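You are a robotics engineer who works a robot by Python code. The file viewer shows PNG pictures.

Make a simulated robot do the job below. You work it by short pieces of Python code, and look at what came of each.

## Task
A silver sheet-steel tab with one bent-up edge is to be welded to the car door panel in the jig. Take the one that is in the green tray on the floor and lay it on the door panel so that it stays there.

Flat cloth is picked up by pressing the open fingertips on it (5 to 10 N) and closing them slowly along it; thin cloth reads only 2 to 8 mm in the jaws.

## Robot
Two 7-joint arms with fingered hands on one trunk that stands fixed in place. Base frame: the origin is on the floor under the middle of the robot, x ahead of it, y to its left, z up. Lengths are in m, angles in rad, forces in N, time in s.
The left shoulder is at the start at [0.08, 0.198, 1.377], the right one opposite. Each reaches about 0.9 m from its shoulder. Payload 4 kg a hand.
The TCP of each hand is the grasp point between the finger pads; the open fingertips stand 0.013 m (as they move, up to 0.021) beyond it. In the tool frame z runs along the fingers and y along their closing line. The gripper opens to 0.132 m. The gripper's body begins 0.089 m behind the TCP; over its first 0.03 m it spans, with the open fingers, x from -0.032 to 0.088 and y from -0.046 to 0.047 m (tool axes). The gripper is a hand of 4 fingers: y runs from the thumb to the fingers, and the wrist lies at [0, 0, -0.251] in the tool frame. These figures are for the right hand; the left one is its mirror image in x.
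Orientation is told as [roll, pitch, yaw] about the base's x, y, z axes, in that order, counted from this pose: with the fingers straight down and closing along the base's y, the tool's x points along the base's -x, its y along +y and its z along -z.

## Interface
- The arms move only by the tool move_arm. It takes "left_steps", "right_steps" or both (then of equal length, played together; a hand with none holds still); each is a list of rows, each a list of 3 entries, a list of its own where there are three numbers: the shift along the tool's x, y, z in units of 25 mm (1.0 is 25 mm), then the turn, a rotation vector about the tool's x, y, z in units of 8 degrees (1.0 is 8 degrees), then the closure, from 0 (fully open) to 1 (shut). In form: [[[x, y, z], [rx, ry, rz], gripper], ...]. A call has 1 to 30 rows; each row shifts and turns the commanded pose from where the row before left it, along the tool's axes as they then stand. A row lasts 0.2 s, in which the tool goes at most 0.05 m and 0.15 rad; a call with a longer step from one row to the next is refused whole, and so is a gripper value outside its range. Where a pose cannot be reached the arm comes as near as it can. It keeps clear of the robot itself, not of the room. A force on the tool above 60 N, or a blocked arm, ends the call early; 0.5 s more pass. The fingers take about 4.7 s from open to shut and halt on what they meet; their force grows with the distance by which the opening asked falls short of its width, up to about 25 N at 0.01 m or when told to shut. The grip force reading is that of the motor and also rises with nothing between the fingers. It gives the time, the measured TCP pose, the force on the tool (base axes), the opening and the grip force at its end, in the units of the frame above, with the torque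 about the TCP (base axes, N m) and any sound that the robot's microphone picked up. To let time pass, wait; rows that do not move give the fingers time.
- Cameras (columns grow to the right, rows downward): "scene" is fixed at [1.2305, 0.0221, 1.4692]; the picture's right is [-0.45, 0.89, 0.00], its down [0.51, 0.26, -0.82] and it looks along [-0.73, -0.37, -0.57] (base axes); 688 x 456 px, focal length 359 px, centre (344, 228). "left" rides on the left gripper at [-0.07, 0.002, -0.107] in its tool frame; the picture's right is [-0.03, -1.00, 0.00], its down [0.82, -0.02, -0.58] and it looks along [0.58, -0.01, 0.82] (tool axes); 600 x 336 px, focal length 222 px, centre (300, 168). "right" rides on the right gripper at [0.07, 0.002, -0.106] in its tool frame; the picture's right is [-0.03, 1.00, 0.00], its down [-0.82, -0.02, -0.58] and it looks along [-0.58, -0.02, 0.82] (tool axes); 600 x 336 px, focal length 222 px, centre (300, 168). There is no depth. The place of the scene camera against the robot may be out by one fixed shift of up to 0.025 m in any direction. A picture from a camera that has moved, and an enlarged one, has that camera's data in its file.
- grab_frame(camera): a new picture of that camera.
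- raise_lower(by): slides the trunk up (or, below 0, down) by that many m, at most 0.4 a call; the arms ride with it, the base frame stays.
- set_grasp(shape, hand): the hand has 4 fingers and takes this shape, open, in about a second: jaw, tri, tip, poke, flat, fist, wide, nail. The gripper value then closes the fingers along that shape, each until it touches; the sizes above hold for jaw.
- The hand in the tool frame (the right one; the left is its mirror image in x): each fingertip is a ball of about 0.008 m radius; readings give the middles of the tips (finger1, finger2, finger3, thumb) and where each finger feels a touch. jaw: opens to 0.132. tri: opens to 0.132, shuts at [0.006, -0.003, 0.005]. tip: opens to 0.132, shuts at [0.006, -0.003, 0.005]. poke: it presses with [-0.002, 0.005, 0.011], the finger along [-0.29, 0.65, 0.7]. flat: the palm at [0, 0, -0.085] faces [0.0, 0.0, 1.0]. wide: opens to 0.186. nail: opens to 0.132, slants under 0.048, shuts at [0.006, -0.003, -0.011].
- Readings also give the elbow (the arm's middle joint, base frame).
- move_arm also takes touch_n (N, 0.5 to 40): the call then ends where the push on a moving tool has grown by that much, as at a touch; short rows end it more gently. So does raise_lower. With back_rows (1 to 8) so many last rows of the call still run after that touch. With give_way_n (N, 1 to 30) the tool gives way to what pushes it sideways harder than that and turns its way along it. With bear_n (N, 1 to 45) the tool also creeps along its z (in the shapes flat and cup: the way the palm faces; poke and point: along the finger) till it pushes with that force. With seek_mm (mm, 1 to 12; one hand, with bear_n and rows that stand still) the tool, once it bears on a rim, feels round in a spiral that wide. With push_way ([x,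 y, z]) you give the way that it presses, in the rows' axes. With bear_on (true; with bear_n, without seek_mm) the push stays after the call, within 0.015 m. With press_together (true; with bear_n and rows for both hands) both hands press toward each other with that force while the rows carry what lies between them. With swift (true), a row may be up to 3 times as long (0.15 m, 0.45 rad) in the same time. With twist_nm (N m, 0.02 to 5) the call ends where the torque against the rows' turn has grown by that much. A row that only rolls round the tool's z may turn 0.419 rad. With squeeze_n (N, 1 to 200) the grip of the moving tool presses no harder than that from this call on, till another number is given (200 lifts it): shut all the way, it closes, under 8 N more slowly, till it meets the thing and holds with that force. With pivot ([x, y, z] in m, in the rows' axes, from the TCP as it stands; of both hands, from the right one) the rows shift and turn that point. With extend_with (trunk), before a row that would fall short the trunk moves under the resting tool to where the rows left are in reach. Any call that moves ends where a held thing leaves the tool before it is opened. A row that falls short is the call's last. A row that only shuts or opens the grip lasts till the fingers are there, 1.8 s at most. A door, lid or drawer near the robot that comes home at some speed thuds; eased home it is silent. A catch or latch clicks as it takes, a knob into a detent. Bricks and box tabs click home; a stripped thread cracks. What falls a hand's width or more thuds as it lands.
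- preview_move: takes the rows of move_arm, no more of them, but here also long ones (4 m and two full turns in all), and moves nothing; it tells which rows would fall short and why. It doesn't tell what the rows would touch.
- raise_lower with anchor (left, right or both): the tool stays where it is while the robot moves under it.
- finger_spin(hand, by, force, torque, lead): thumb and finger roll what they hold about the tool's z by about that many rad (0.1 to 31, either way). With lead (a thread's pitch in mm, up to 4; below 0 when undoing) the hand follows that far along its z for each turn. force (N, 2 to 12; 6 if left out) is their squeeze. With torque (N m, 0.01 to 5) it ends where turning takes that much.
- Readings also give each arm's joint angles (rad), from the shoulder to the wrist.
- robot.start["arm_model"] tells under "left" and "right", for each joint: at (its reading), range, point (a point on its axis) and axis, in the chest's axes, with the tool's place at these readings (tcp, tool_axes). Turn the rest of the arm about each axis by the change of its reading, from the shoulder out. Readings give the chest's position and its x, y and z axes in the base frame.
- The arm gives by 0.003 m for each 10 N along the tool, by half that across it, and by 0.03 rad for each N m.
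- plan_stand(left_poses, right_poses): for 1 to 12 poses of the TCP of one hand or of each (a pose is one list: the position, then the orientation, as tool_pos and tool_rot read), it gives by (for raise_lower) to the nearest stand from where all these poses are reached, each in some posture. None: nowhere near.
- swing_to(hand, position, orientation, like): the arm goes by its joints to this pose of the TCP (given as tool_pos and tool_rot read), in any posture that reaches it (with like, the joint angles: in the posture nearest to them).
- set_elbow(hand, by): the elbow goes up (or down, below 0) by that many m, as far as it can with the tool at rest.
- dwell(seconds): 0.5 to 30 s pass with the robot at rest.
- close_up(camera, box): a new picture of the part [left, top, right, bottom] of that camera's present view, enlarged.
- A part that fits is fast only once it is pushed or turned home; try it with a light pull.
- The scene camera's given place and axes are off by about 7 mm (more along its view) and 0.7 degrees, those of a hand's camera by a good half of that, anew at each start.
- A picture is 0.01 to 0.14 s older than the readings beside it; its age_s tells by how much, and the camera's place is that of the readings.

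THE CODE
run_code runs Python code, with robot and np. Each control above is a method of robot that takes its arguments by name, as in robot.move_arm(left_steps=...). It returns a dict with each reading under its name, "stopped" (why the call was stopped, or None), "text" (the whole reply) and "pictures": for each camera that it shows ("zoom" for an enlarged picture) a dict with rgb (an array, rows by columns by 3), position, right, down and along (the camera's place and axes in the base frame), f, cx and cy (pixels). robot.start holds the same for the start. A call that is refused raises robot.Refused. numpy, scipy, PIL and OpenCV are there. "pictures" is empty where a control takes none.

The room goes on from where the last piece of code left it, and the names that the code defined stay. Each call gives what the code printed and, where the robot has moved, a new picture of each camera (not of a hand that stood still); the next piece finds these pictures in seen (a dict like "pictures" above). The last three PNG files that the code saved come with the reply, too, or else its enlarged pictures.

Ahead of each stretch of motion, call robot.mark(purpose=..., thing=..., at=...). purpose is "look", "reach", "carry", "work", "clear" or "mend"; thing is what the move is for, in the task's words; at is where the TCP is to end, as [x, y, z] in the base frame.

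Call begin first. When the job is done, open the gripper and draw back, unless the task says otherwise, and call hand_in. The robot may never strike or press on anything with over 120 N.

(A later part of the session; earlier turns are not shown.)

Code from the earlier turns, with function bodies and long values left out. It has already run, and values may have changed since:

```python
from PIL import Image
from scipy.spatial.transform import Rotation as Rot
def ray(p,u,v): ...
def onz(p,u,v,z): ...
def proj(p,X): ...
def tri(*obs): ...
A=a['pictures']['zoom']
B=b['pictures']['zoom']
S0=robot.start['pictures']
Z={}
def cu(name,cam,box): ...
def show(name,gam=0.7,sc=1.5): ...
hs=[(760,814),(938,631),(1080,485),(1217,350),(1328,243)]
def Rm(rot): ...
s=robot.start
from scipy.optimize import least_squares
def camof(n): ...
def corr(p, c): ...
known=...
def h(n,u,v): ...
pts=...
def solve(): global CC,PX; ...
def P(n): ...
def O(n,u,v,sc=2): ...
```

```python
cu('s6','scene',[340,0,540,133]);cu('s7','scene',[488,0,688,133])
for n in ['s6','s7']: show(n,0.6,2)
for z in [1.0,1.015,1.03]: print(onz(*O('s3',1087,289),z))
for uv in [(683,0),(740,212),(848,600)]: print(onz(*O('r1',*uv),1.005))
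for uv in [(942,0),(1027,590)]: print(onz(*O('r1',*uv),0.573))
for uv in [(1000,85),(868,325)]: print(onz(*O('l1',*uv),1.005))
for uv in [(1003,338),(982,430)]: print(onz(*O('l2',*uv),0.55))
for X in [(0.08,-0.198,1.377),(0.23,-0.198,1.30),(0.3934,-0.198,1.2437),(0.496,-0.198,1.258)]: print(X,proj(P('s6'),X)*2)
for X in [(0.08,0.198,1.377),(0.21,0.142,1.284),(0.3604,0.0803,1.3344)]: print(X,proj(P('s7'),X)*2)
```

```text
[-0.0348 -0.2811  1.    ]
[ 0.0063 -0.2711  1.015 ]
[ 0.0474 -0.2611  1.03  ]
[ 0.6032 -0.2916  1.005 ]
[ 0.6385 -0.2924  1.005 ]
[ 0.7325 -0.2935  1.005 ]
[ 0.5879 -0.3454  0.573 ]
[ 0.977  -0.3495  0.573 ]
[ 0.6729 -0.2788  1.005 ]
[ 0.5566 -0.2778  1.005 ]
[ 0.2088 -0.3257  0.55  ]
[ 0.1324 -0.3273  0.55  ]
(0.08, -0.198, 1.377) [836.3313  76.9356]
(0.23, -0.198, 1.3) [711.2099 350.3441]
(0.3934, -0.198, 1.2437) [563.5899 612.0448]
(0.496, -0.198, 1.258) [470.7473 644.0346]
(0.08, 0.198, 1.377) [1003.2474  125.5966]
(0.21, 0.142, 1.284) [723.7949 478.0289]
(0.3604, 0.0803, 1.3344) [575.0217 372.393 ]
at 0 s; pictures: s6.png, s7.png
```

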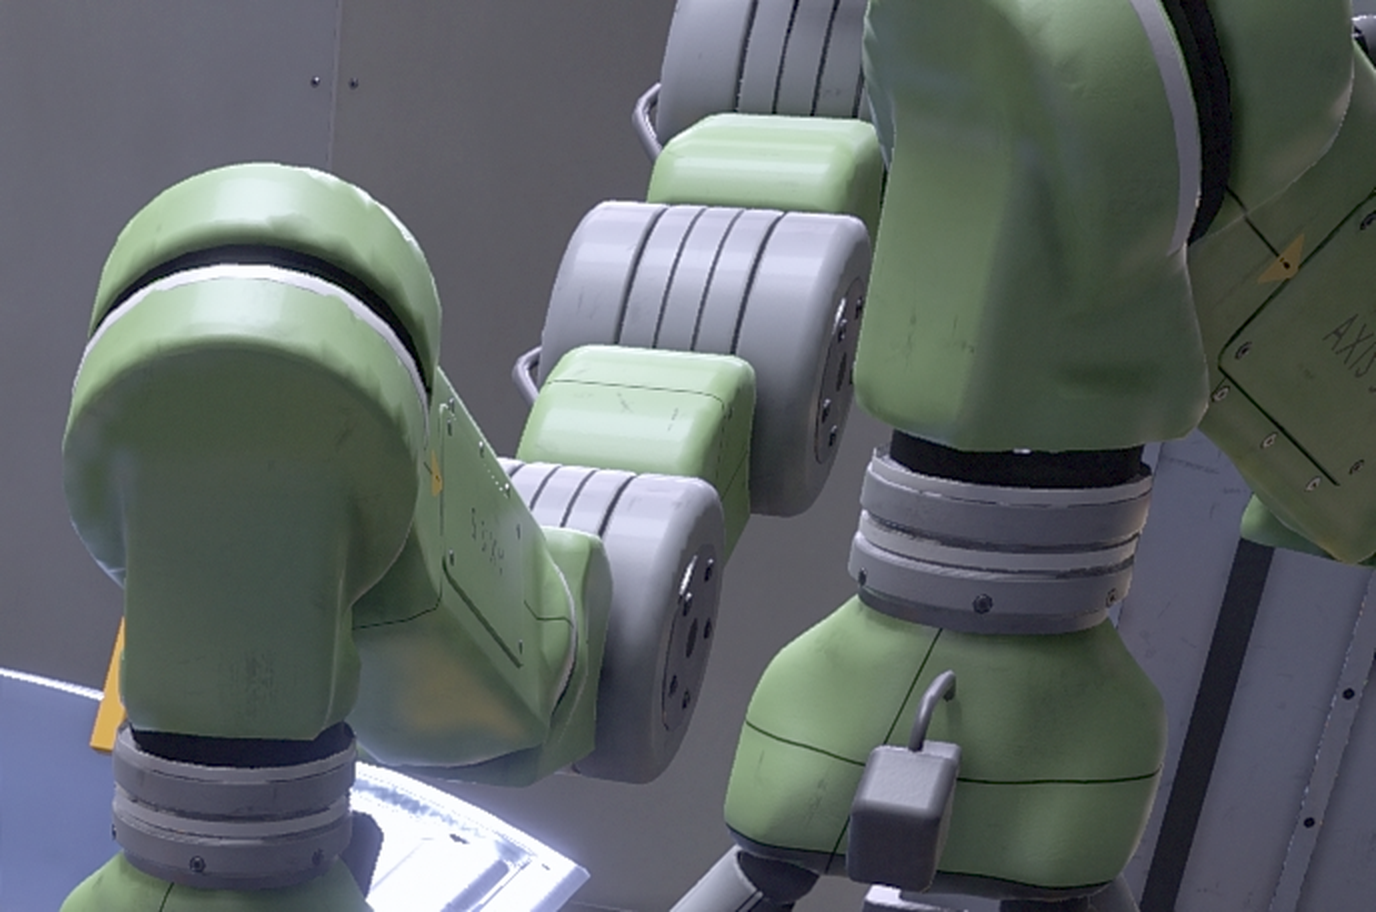

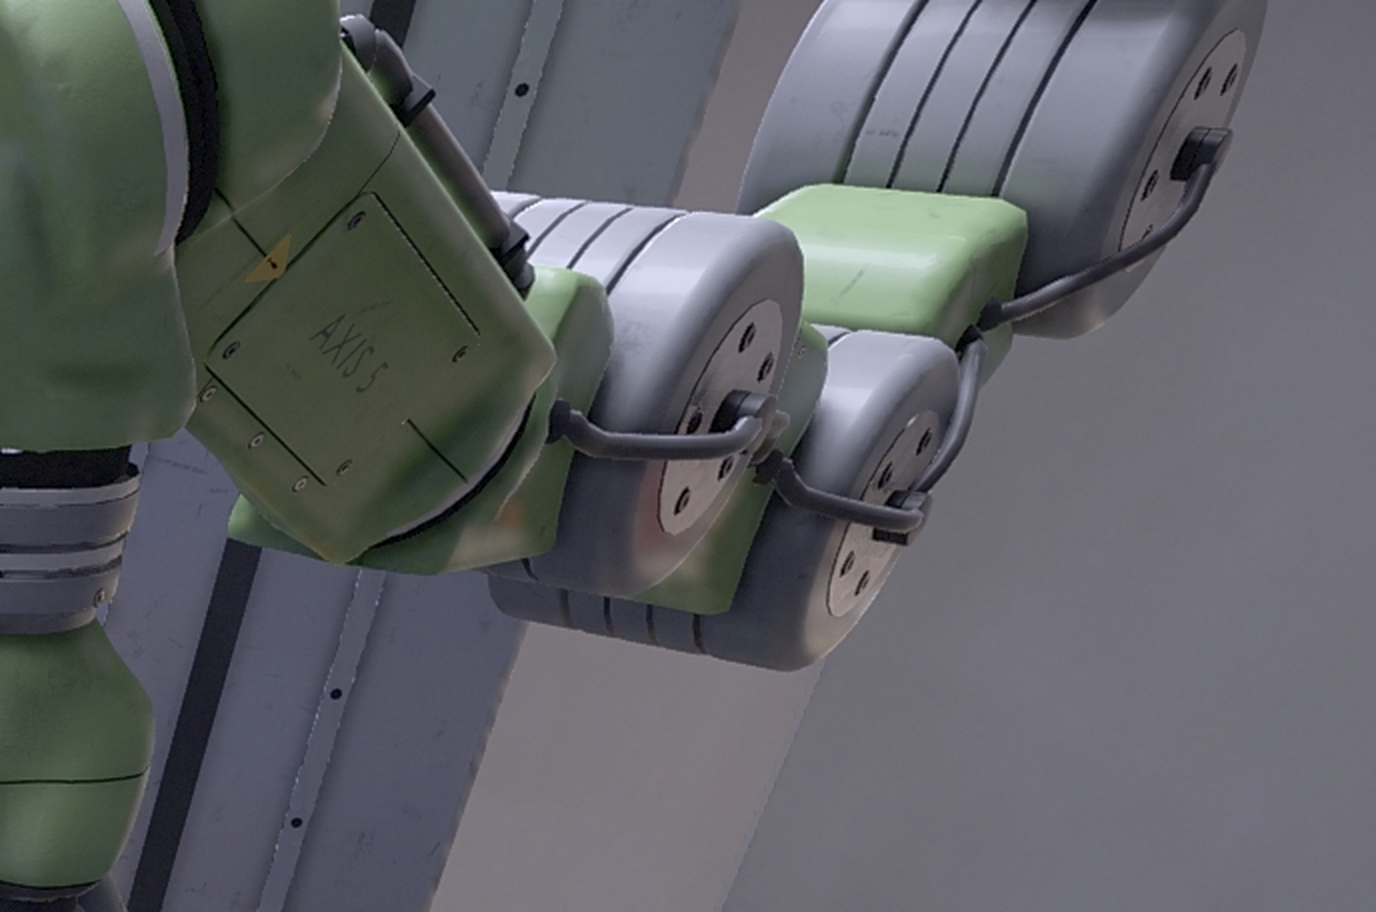

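```python
def onx(p,u,v,x):
    o,d=ray(p,u,v); return o+d*(x-o[0])/d[0]
def ony(p,u,v,y):
    o,d=ray(p,u,v); return o+d*(y-o[1])/d[1]
print('drum3 face',onx(*O('s6',843,372),0.2305),'drum4 face',onx(*O('s6',692,638),0.3934))
print('cable',onx(*O('s6',633,115),0.10),onx(*O('s6',655,90),0.08),onx(*O('s6',513,375),0.25),onx(*O('s6',535,352),0.23))
for n,uv in [('s1',(752,472)),('s1',(852,372)),('s1',(1213,0)),('s4',(110,905)),('s4',(740,272)),('s4',(1003,0)),('s3',(1087,289))]:
    print(n,uv,onz(*O(n,*uv),1.005),onz(*O(n,*uv),0.995))
for uv in [(44,839),(247,641),(410,481),(554,338),(683,218)]: print('hole',onz(*O('s4',*uv),1.015))
for uv in [(960,368),(1005,323),(1047,281)]: print('hole',onz(*O('s3',*uv),1.015))
cu('l3','left',[440,20,600,170]);show('l3',0.8,2)
cu('l4','left',[440,150,600,336]);show('l4',0.7,2)
```

```text
drum3 face [ 0.2305 -0.1488  1.2966] drum4 face [ 0.3934 -0.1537  1.2406]
cable [ 0.1    -0.2729  1.3624] [ 0.08   -0.2703  1.3698] [ 0.25   -0.267   1.2893] [ 0.23   -0.2652  1.2944]
s1 (752, 472) [ 0.9216 -0.2989  1.005 ] [ 0.9146 -0.306   0.995 ]
s1 (852, 372) [ 0.8816 -0.2975  1.005 ] [ 0.8738 -0.3046  0.995 ]
s1 (1213, 0) [ 0.6959 -0.2944  1.005 ] [ 0.6841 -0.3014  0.995 ]
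s4 (110, 905) [ 0.6768 -0.294   1.005 ] [ 0.6644 -0.301   0.995 ]
s4 (740, 272) [ 0.3834 -0.2857  1.005 ] [ 0.3648 -0.2925  0.995 ]
s4 (1003, 0) [ 0.2051 -0.2825  1.005 ] [ 0.1825 -0.2892  0.995 ]
s3 (1087, 289) [-0.0211 -0.2778  1.005 ] [-0.0486 -0.2844  0.995 ]
hole [ 0.6759 -0.3082  1.015 ]
hole [ 0.5966 -0.3065  1.015 ]
hole [ 0.5238 -0.3051  1.015 ]
hole [ 0.451 -0.304  1.015]
hole [ 0.3822 -0.3013  1.015 ]
hole [ 0.1542 -0.298   1.015 ]
hole [ 0.0798 -0.2969  1.015 ]
hole [ 0.004  -0.2959  1.015 ]
at 0 s; pictures: l3.png, l4.png
```

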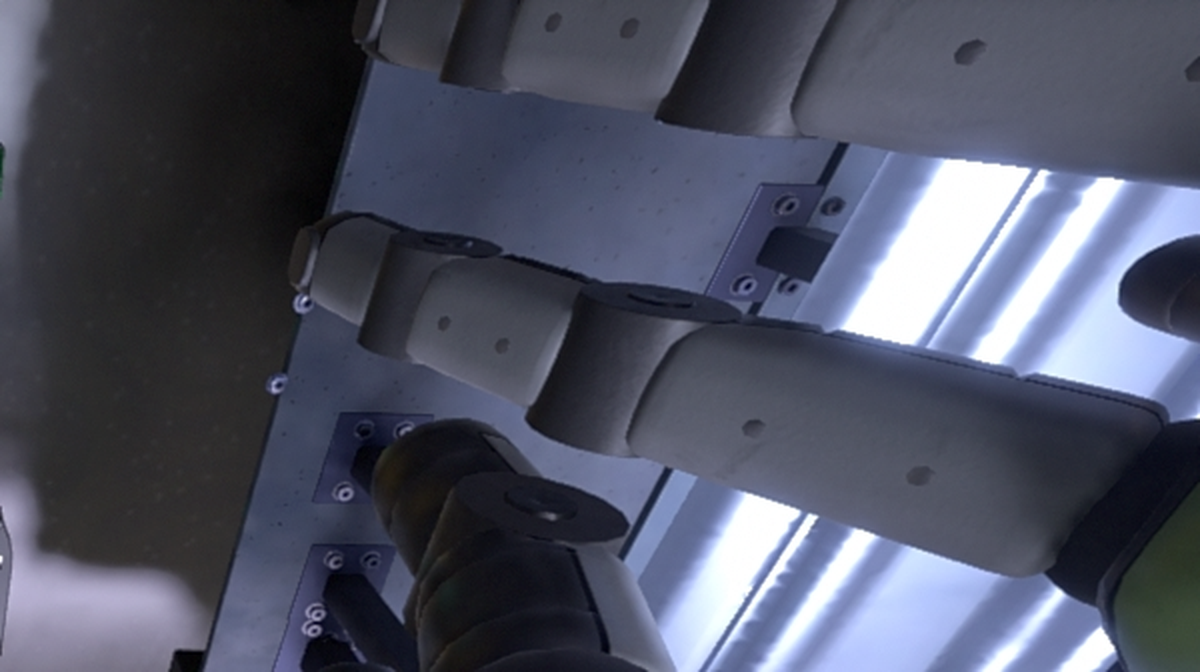

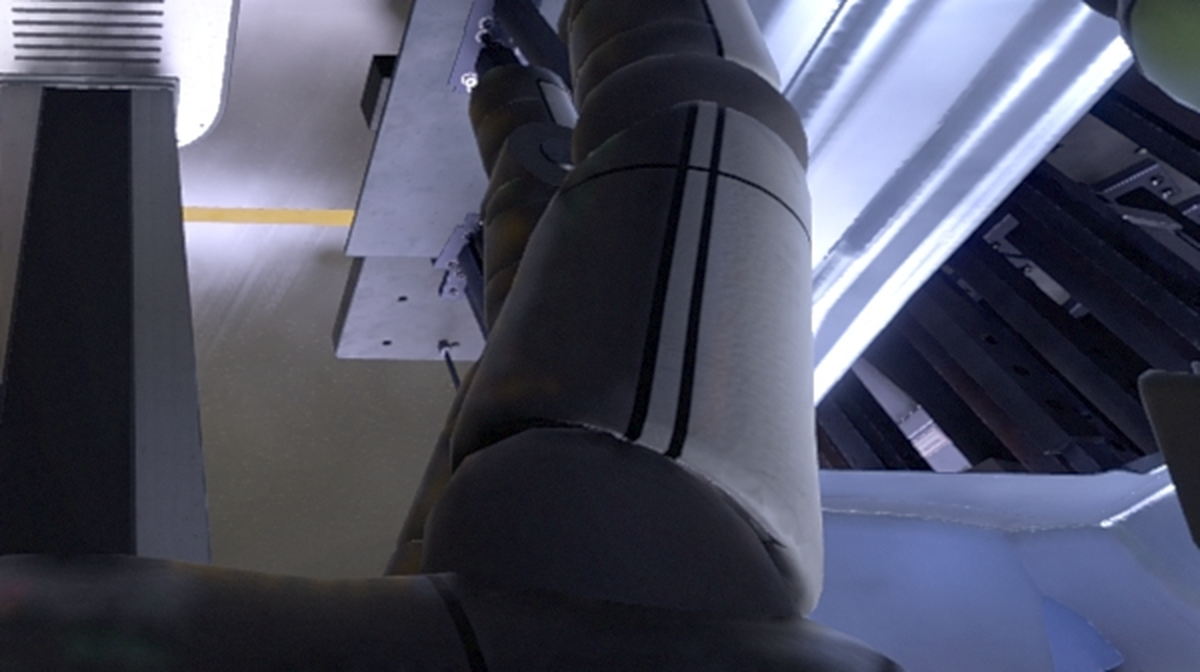

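```python
import cv2
def rect(p,z,xr,yr,res=0.0007,gam=0.8):
    # picture: up=+x, left=+y
    xs=np.arange(xr[1],xr[0],-res);ys=np.arange(yr[1],yr[0],-res)
    X,Y=np.meshgrid(xs,ys,indexing='ij');D=np.stack([X,Y,np.full_like(X,z)],-1)-p['position']
    zz=D@p['along'];u=p['cx']+p['f']*(D@p['right'])/zz;v=p['cy']+p['f']*(D@p['down'])/zz
    u[zz<0]=-10
    im=cv2.remap(np.ascontiguousarray(p['rgb']),(u-.5).astype('f4'),(v-.5).astype('f4'),cv2.INTER_CUBIC)
    im=(255*(im/255.)**gam).astype(np.uint8)
    return im
def grid(im,xr,yr,res=0.0007,st=0.1):
    im=im.copy()
    for x in np.arange(np.ceil(xr[0]/st)*st,xr[1],st):
        r=int((xr[1]-x)/res);cv2.line(im,(0,r),(im.shape[1],r),(255,80,0),1);cv2.putText(im,'x%.2f'%x,(2,r-3),0,0.5,(255,255,0),1)
    for y in np.arange(np.ceil(yr[0]/st)*st,yr[1],st):
        c=int((yr[1]-y)/res);cv2.line(im,(c,0),(c,im.shape[0]),(255,80,0),1);cv2.putText(im,'y%.2f'%y,(c+2,14),0,0.5,(255,255,0),1)
    return im
cu('s8','scene',[140,110,350,250]);show('s8',0.8,2)
xr=(0.2,0.9);yr=(-1.0,-0.25)
Image.fromarray(grid(rect(P('s8'),0.925,xr,yr),xr,yr)).save('top.png')
Z['r0']=S0['right']
cu('r3','right',[0,60,150,210]);show('r3',0.8,2)
```

```text
at 0 s; pictures: s8.png, top.png, r3.png
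```

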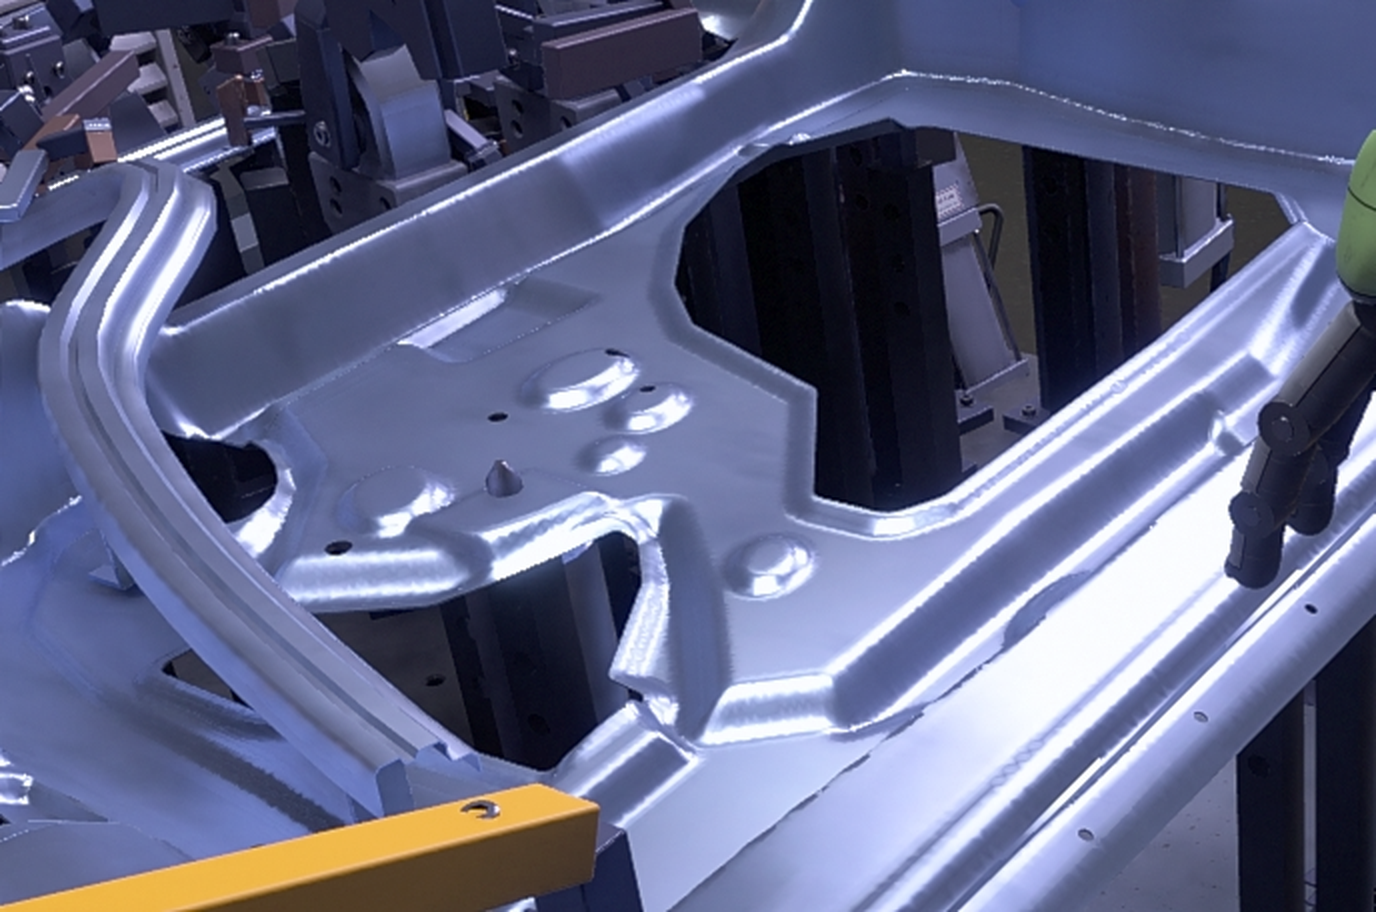

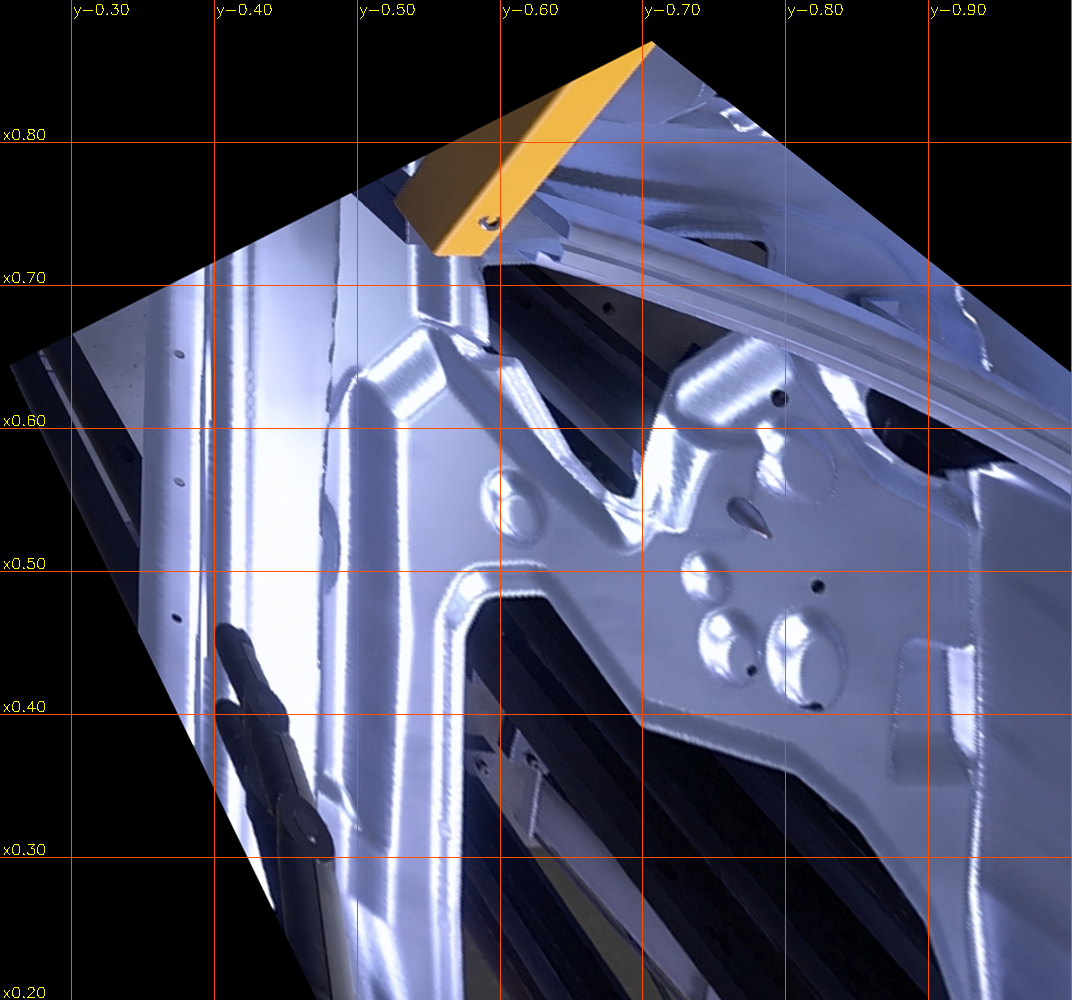

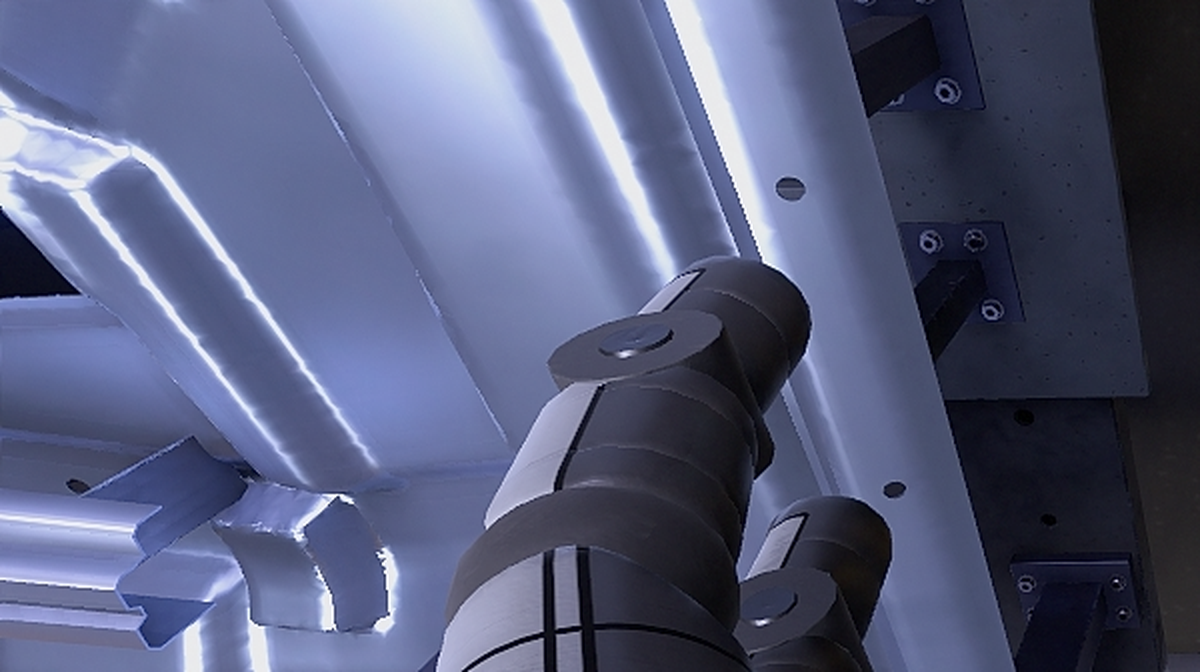

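```python
Z['l0']=S0['left']
cu('s9','scene',[180,130,400,330])
cu('l5','left',[440,20,600,250])
xr=(0.35,0.95);yr=(-0.62,-0.26)
ims=[grid(rect(P(n),1.005,xr,yr),xr,yr,st=0.05) for n in ['s9','r0','l5']]
Image.fromarray(np.hstack(ims)).save('top.png')
for n in ['s9','r0','l5']: print(P(n)['position'])
```

```text
[1.2451 0.0297 1.4669]
[ 0.6122 -0.1945  1.212 ]
[ 0.7058 -0.0362  1.2775]
at 0 s; pictures: top.png
```

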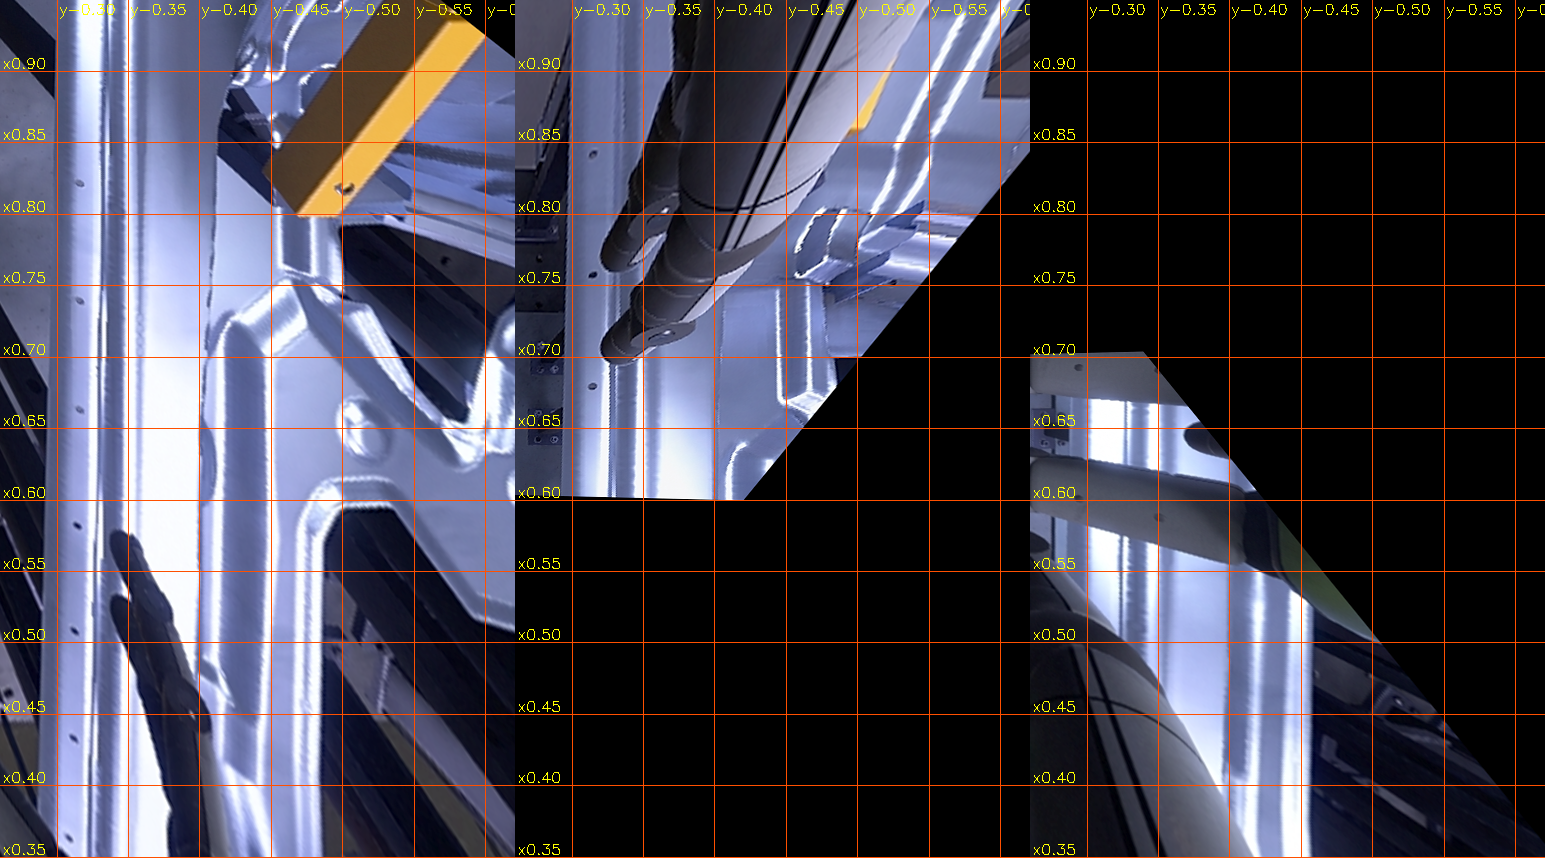

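```python
for yaw in [-np.pi/2,np.pi/2]:
    print(robot.plan_stand(right_poses=[[0.4875,-0.102,0.018,0,0,yaw],[0.4875,-0.14,0.15,0,0,yaw]])['text'])
for pose in [[0.72,-0.47,0.95,0,0,0],[0.58,-0.5,0.96,0,0,0],[0.49,-0.62,0.96,0,0,0.6],[0.52,-0.8,0.96,0,0,0]]:
    print(pose,robot.plan_stand(right_poses=[pose])['text'])
AM=robot.start['arm_model']['right']
def fk(q,chest=(0.0059,-0.0015,1.3762),AM=AM):
    R=np.eye(3);t=np.zeros(3);ps=[]
    for i in range(7):
        p=np.array(AM['point'][i]);a=np.array(AM['axis'][i]);ps.append(R@p+t)
        Ri=Rot.from_rotvec(a/np.linalg.norm(a)*(q[i]-AM['at'][i])).as_matrix()
        t=R@(p-Ri@p)+t;R=R@Ri
    return R@np.array(AM['tcp'])+t+chest,R@np.array(AM['tool_axes']).T,np.array(ps)+chest
# half width of left shoulder drum
c=np.array([0.08,0.198,1.377]);ax=np.array([0.3929,0.9196,0])
for w in [0.05,0.055,0.06,0.07,0.075]: print(w,proj(P('s7'),c+w*ax)*2)
def rows_path(p0,R0,poses,grips):
    rows=[];p=np.array(p0,float);R=R0
    for (pn,Rn),g in zip(poses,grips):
        d=R.T@(np.array(pn)-p);rv=Rot.from_matrix(R.T@Rn).as_rotvec()
        rows.append([list(map(float,d/0.025)),list(map(float,rv/np.radians(8))),float(g)]);p=np.array(pn,float);R=Rn
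    return rows
def ease(n):
    t=np.arange(1,n+1)/n; return 0.5*t+0.5*(3*t**2-2*t**3)
def line(p0,R0,p1,R1,n,via=None):
    rv=Rot.from_matrix(R0.T@R1).as_rotvec();p0=np.array(p0,float);p1=np.array(p1,float)
    via=(p0+p1)/2 if via is None else np.array(via,float)
    return [((1-s)**2*p0+2*s*(1-s)*via+s*s*p1,R0@Rot.from_rotvec(rv*s).as_matrix()) for s in ease(n)]
st=robot.start
p0=np.array(st['right_tool_pos']);R0=Rm(st['right_tool_rot']);RG=Rm([0,0,-np.pi/2])
for z in [0.95,0.85,0.8,0.72]:
    rows=rows_path(p0,R0,line(p0,R0,[0.4875,-0.14,z],RG,15),[0.7]*15)
    print(z,robot.preview_move(right_steps=rows))
```

```text
by: -0.7
by: -0.7
[0.72, -0.47, 0.95, 0, 0, 0] by: None
[0.58, -0.5, 0.96, 0, 0, 0] by: -0.1
[0.49, -0.62, 0.96, 0, 0, 0.6] by: -0.1
[0.52, -0.8, 0.96, 0, 0, 0] by: None
0.05 [1178.2669  138.248 ]
0.055 [1196.515  139.567]
0.06 [1214.9052  140.8964]
0.07 [1252.1182  143.5864]
0.075 [1270.9445  144.9472]
0.95 {'stopped': None, 'text': 'every row is in reach\nright fingertips at the last pose, as now bent (base frame): [[0.558, -0.121, 0.946], [0.558, -0.157, 0.946], [0.41, -0.157, 0.946], [0.41, -0.121, 0.946]]', 'every row is in reach': '', 'right fingertips at the last pose, as now bent (base frame)': [[0.558, -0.121, 0.946], [0.558, -0.157, 0.946], [0.41, -0.157, 0.946], [0.41, -0.121, 0.946]], 'pictures': {}}
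0.85 {'stopped': None, 'text': 'every row is in reach\nright fingertips at the last pose, as now bent (base frame): [[0.558, -0.121, 0.846], [0.558, -0.157, 0.846], [0.41, -0.157, 0.846], [0.41, -0.121, 0.846]]', 'every row is in reach': '', 'right fingertips at the last pose, as now bent (base frame)': [[0.558, -0.121, 0.846], [0.558, -0.157, 0.846], [0.41, -0.157, 0.846], [0.41, -0.121, 0.846]], 'pictures': {}}
0.8 {'stopped': None, 'text': 'every row is in reach\nright fingertips at the last pose, as now bent (base frame): [[0.558, -0.121, 0.796], [0.558, -0.157, 0.796], [0.41, -0.157, 0.796], [0.41, -0.121, 0.796]]', 'every row is in reach': '', 'right fingertips at the last pose, as now bent (base frame)': [[0.558, -0.121, 0.796], [0.558, -0.157, 0.796], [0.41, -0.157, 0.796], [0.41, -0.121, 0.796]], 'pictures': {}}
0.72 {'stopped': None, 'text': 'every row is in reach\nright fingertips at the last pose, as now bent (base frame): [[0.558, -0.121, 0.716], [0.558, -0.157, 0.716], [0.41, -0.157, 0.716], [0.41, -0.121, 0.716]]', 'every row is in reach': '', 'right fingertips at the last pose, as now bent (base frame)': [[0.558, -0.121, 0.716], [0.558, -0.157, 0.716], [0.41, -0.157, 0.716], [0.41, -0.121, 0.716]], 'pictures': {}}
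at 0 s; pictures: scene
```

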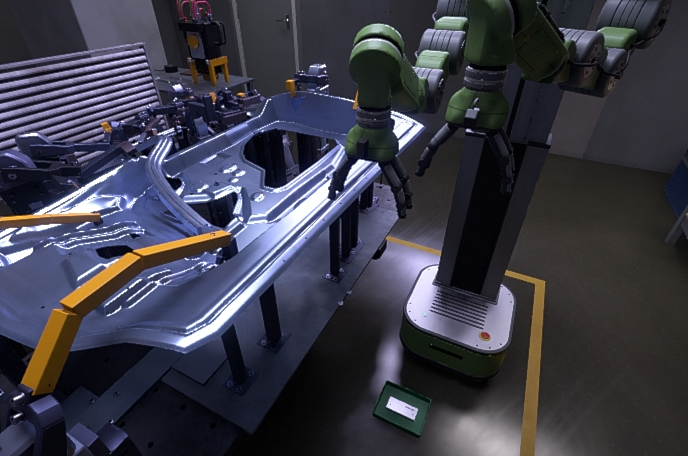

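```python
def brief(r,h='right'):
    global last
    last=r
    print({k:r[k] for k in r if k.startswith(h) or k in('stopped','time_s','chest position','trunk travel left (down, up)')})
    ex=[k for k in r if not k.startswith(('left','right')) and k not in('stopped','time_s','chest position','trunk travel left (down, up)','text','pictures','chest axes')]
    if ex: print({k:r[k] for k in ex})
robot.mark(purpose='reach',thing='sheet-steel tab in the green tray',at=[0.4875,-0.102,0.02])
rows=rows_path(p0,R0,line(p0,R0,[0.4875,-0.14,0.85],RG,15,via=[0.56,-0.16,1.04]),[0.7]*15)
r=robot.move_arm(right_steps=rows);brief(r)
if not r['stopped']:
    Z['rA']=r['pictures'].get('right')
    r=robot.raise_lower(by=-0.3);brief(r)
    cu('s10','scene',[380,40,540,170]);show('s10',0.7,2)
```

```text
{'stopped': None, 'time_s': 3.6, 'right_tool_pos': [0.4827, -0.1404, 0.8499], 'right_tool_rot': [-0.005, 0.001, -1.568], 'right_ft_force': [-0.1, -0.4, 0.1], 'right_moment': [0.02, 0.02, -0.01], 'right_gripper_width': 0.0384, 'right_grip_force': 0.0, 'right_shape': 'jaw', 'right_fingertips': [[0.0179, 0.0276, 0.0067], [-0.0177, 0.0262, 0.0063], [-0.0183, -0.0263, 0.0062], [0.0185, -0.0282, 0.0047]], 'right_joint angles': [-0.143, 0.176, 0.042, 1.627, 2.272, 2.339, 2.414], 'right_elbow': [0.1828, -0.1843, 1.0535], "right joints allow a turn about the tool's z of": [0.524, -5.585], 'trunk travel left (down, up)': [-0.786, 0.054], 'chest position': [0.0038, -0.0004, 1.3762]}
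{'stopped': None, 'time_s': 7.8, 'right_tool_pos': [0.4821, -0.14, 0.5503], 'right_tool_rot': [-0.003, 0.001, -1.566], 'right_ft_force': [-0.2, -0.6, -0.3], 'right_moment': [0.02, -0.01, -0.01], 'right_gripper_width': 0.0384, 'right_grip_force': 0.0, 'right_shape': 'jaw', 'right_fingertips': [[0.0179, 0.0276, 0.0067], [-0.0177, 0.0262, 0.0063], [-0.0183, -0.0263, 0.0062], [0.0185, -0.0282, 0.0047]], 'right_joint angles': [-0.145, 0.182, 0.037, 1.628, 2.272, 2.34, 2.412], 'right_elbow': [0.1819, -0.182, 0.7564], 'trunk travel left (down, up)': [-0.486, 0.354], 'chest position': [0.0026, -0.0016, 1.077]}
at 8 s; pictures: scene, right, left, s10.png
```

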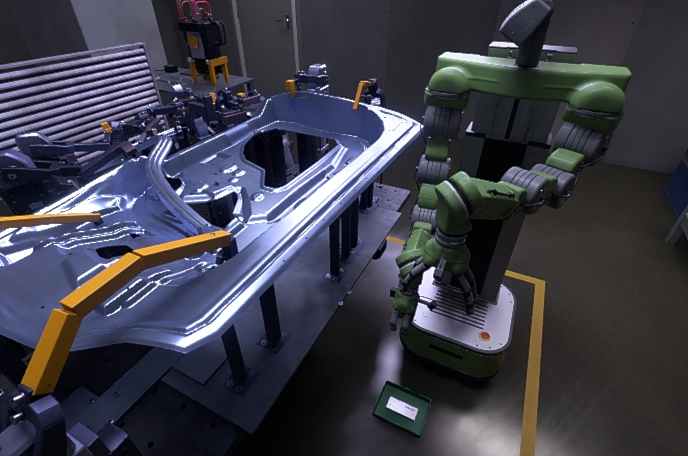

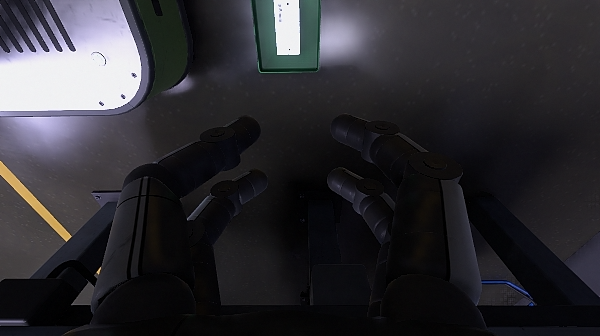

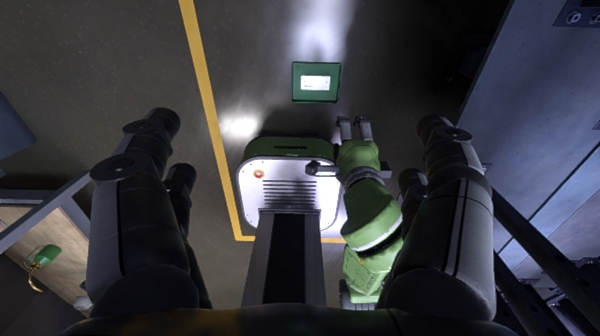

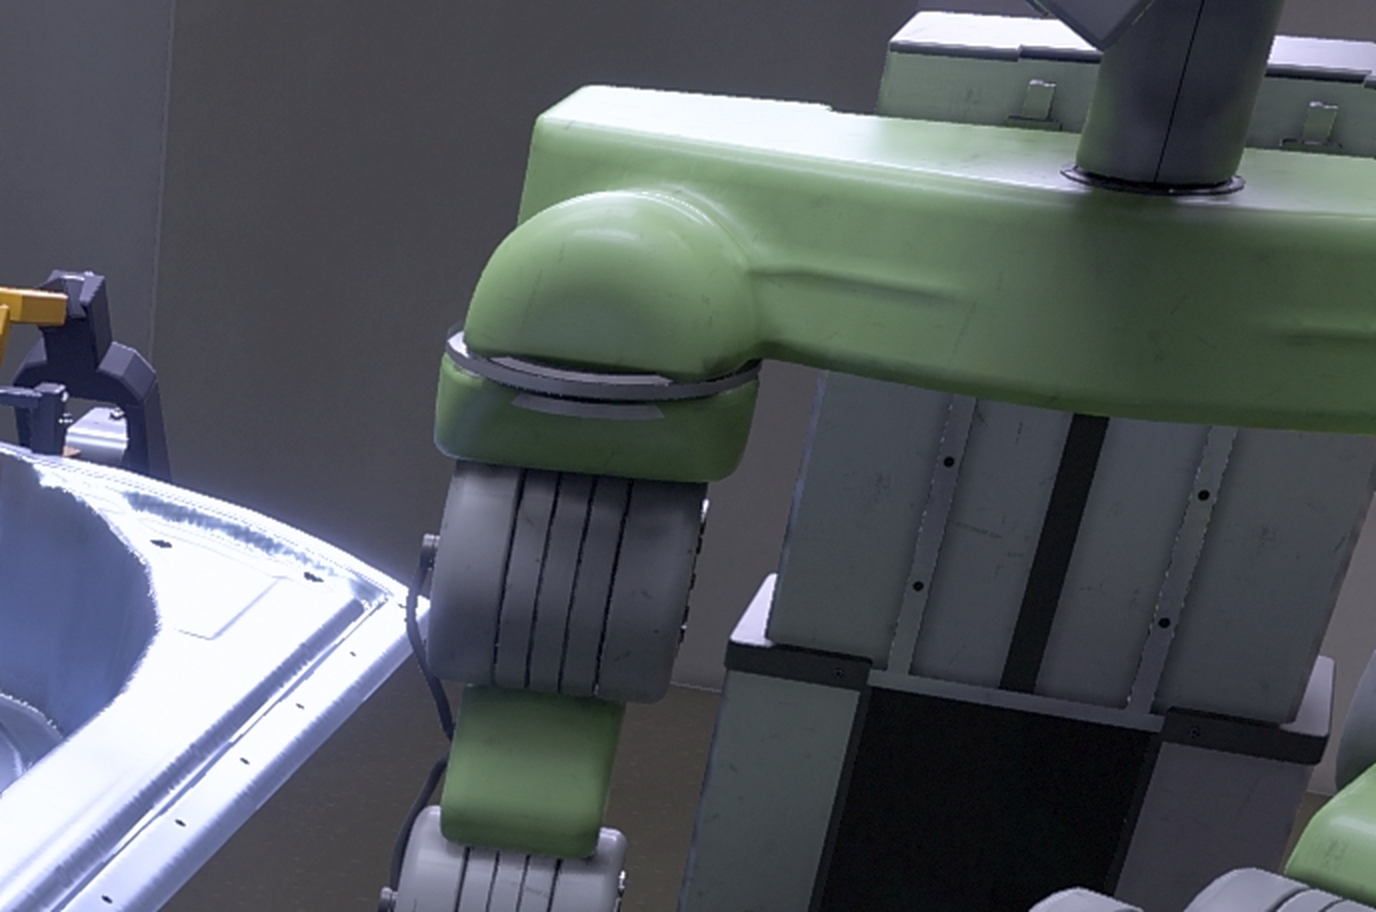

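```python
Z['sB']=seen['scene'];Z['rB']=seen['right'];Z['lC']=seen['left']
cu('s11','scene',[540,40,660,130]);show('s11',0.7,2)
print(onx(*O('s10',445,345),0.1),onx(*O('s10',760,370),0.06))
for x in [-0.05,0,0.05]: print(onx(*O('s10',538,120),x),onx(*O('s10',585,88),x))
cu('r4','right',[235,0,345,80]);show('r4',1,2)
cu('l6','left',[280,55,350,110]);show('l6',1,2)
```

```text
[ 0.1    -0.2654  1.1683] [ 0.06   -0.1357  1.1638]
[-0.05   -0.2735  1.235 ] [-0.05   -0.2538  1.2502]
[ 0.     -0.2618  1.2439] [ 0.     -0.2428  1.2586]
[ 0.05   -0.2501  1.2529] [ 0.05   -0.2319  1.2669]
at 8 s; pictures: s11.png, r4.png, l6.png
```

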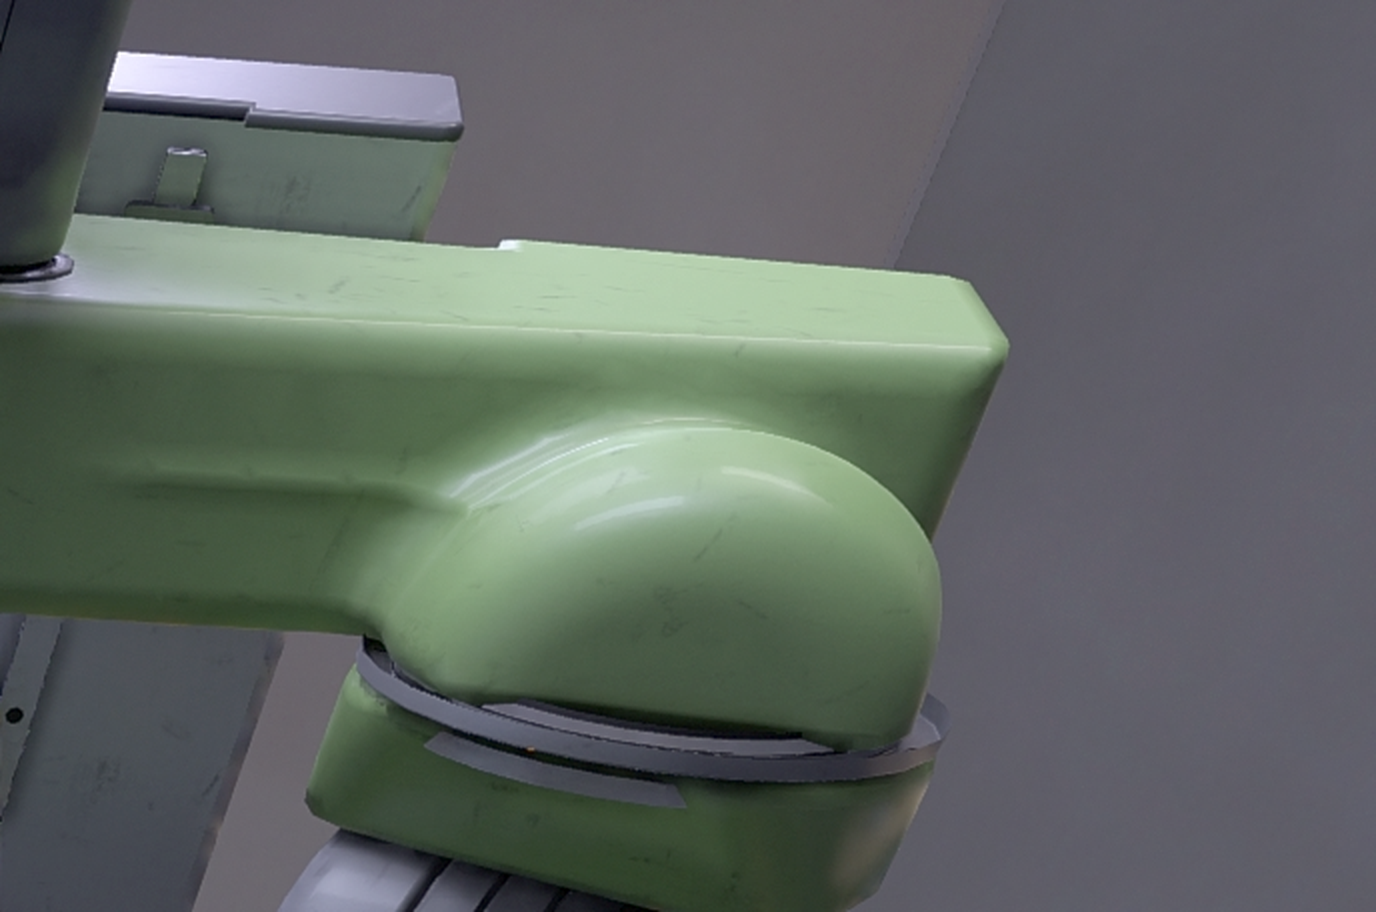

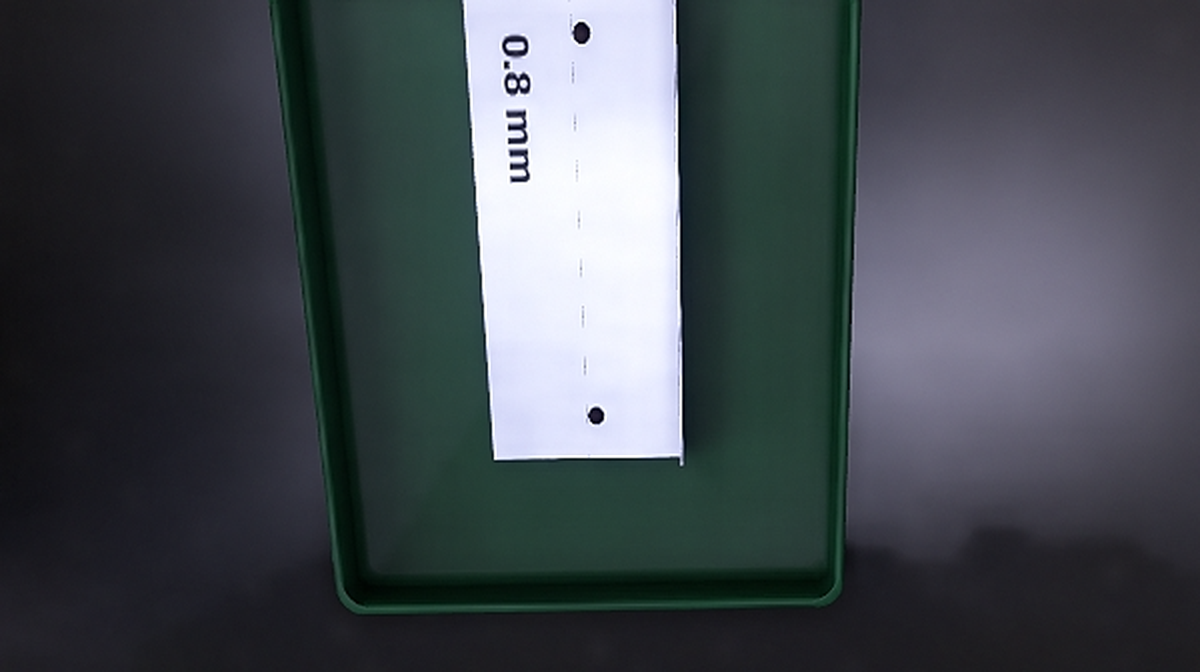

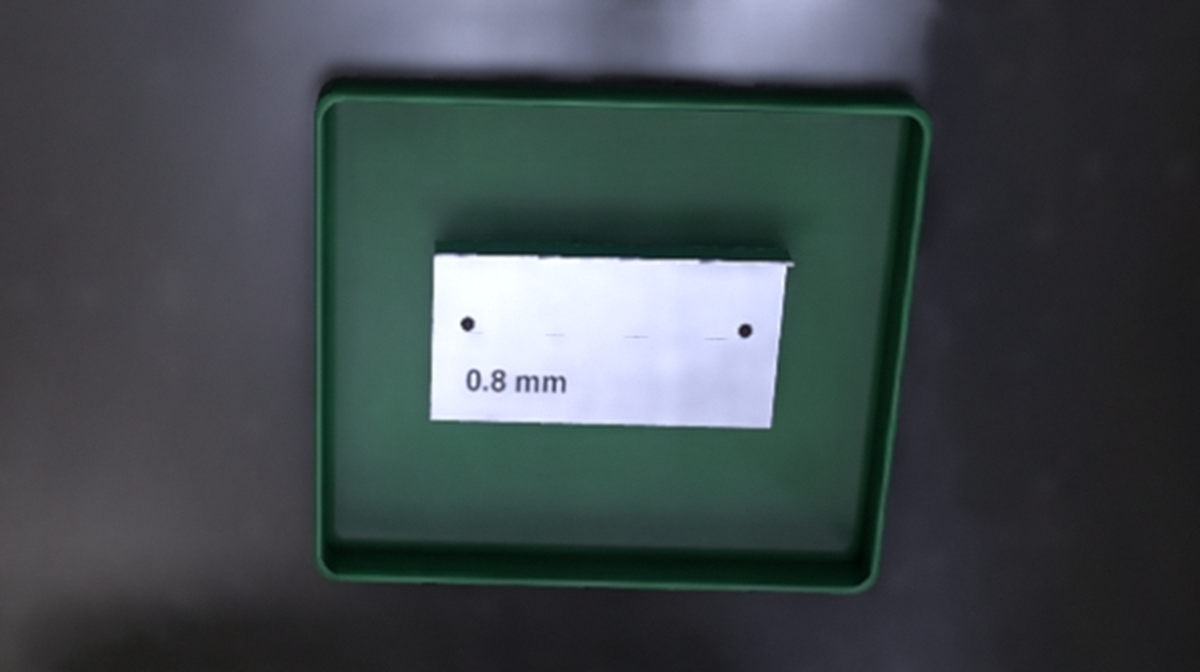

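```python
best=min(np.arange(-0.1,0.1,0.002),key=lambda x:abs(onx(*O('s10',538,120),x)[1]+onx(*O('s11',1008,348),x)[1]))
e=onx(*O('s10',538,120),best);print(e,onx(*O('s11',1008,348),best))
if e[1]>-0.27:
    r=robot.raise_lower(by=-0.4);brief(r)
    cu('r5','right',[190,0,380,107]);show('r5',1,2)
    cu('l7','left',[260,80,400,160]);show('l7',1,2)
    cu('s12','scene',[350,360,460,440]);show('s12',0.8,2)
```

```text
[ 0.098  -0.2388  1.2615] [0.098  0.2375 1.2616]
{'stopped': None, 'time_s': 13.1, 'right_tool_pos': [0.4816, -0.1405, 0.1515], 'right_tool_rot': [-0.005, 0.001, -1.566], 'right_ft_force': [0.0, 0.4, -0.3], 'right_moment': [0.02, 0.02, 0.02], 'right_gripper_width': 0.0384, 'right_grip_force': 0.1, 'right_shape': 'jaw', 'right_fingertips': [[0.0179, 0.0276, 0.0067], [-0.0177, 0.0262, 0.0063], [-0.0183, -0.0263, 0.0062], [0.0185, -0.0282, 0.0047]], 'right_joint angles': [-0.145, 0.188, 0.028, 1.627, 2.274, 2.337, 2.416], 'right_elbow': [0.1849, -0.1831, 0.3548], 'trunk travel left (down, up)': [-0.086, 0.754], 'chest position': [0.0017, 0.0011, 0.6772]}
at 13 s; pictures: scene, right, left, r5.png, l7.png, s12.png
```

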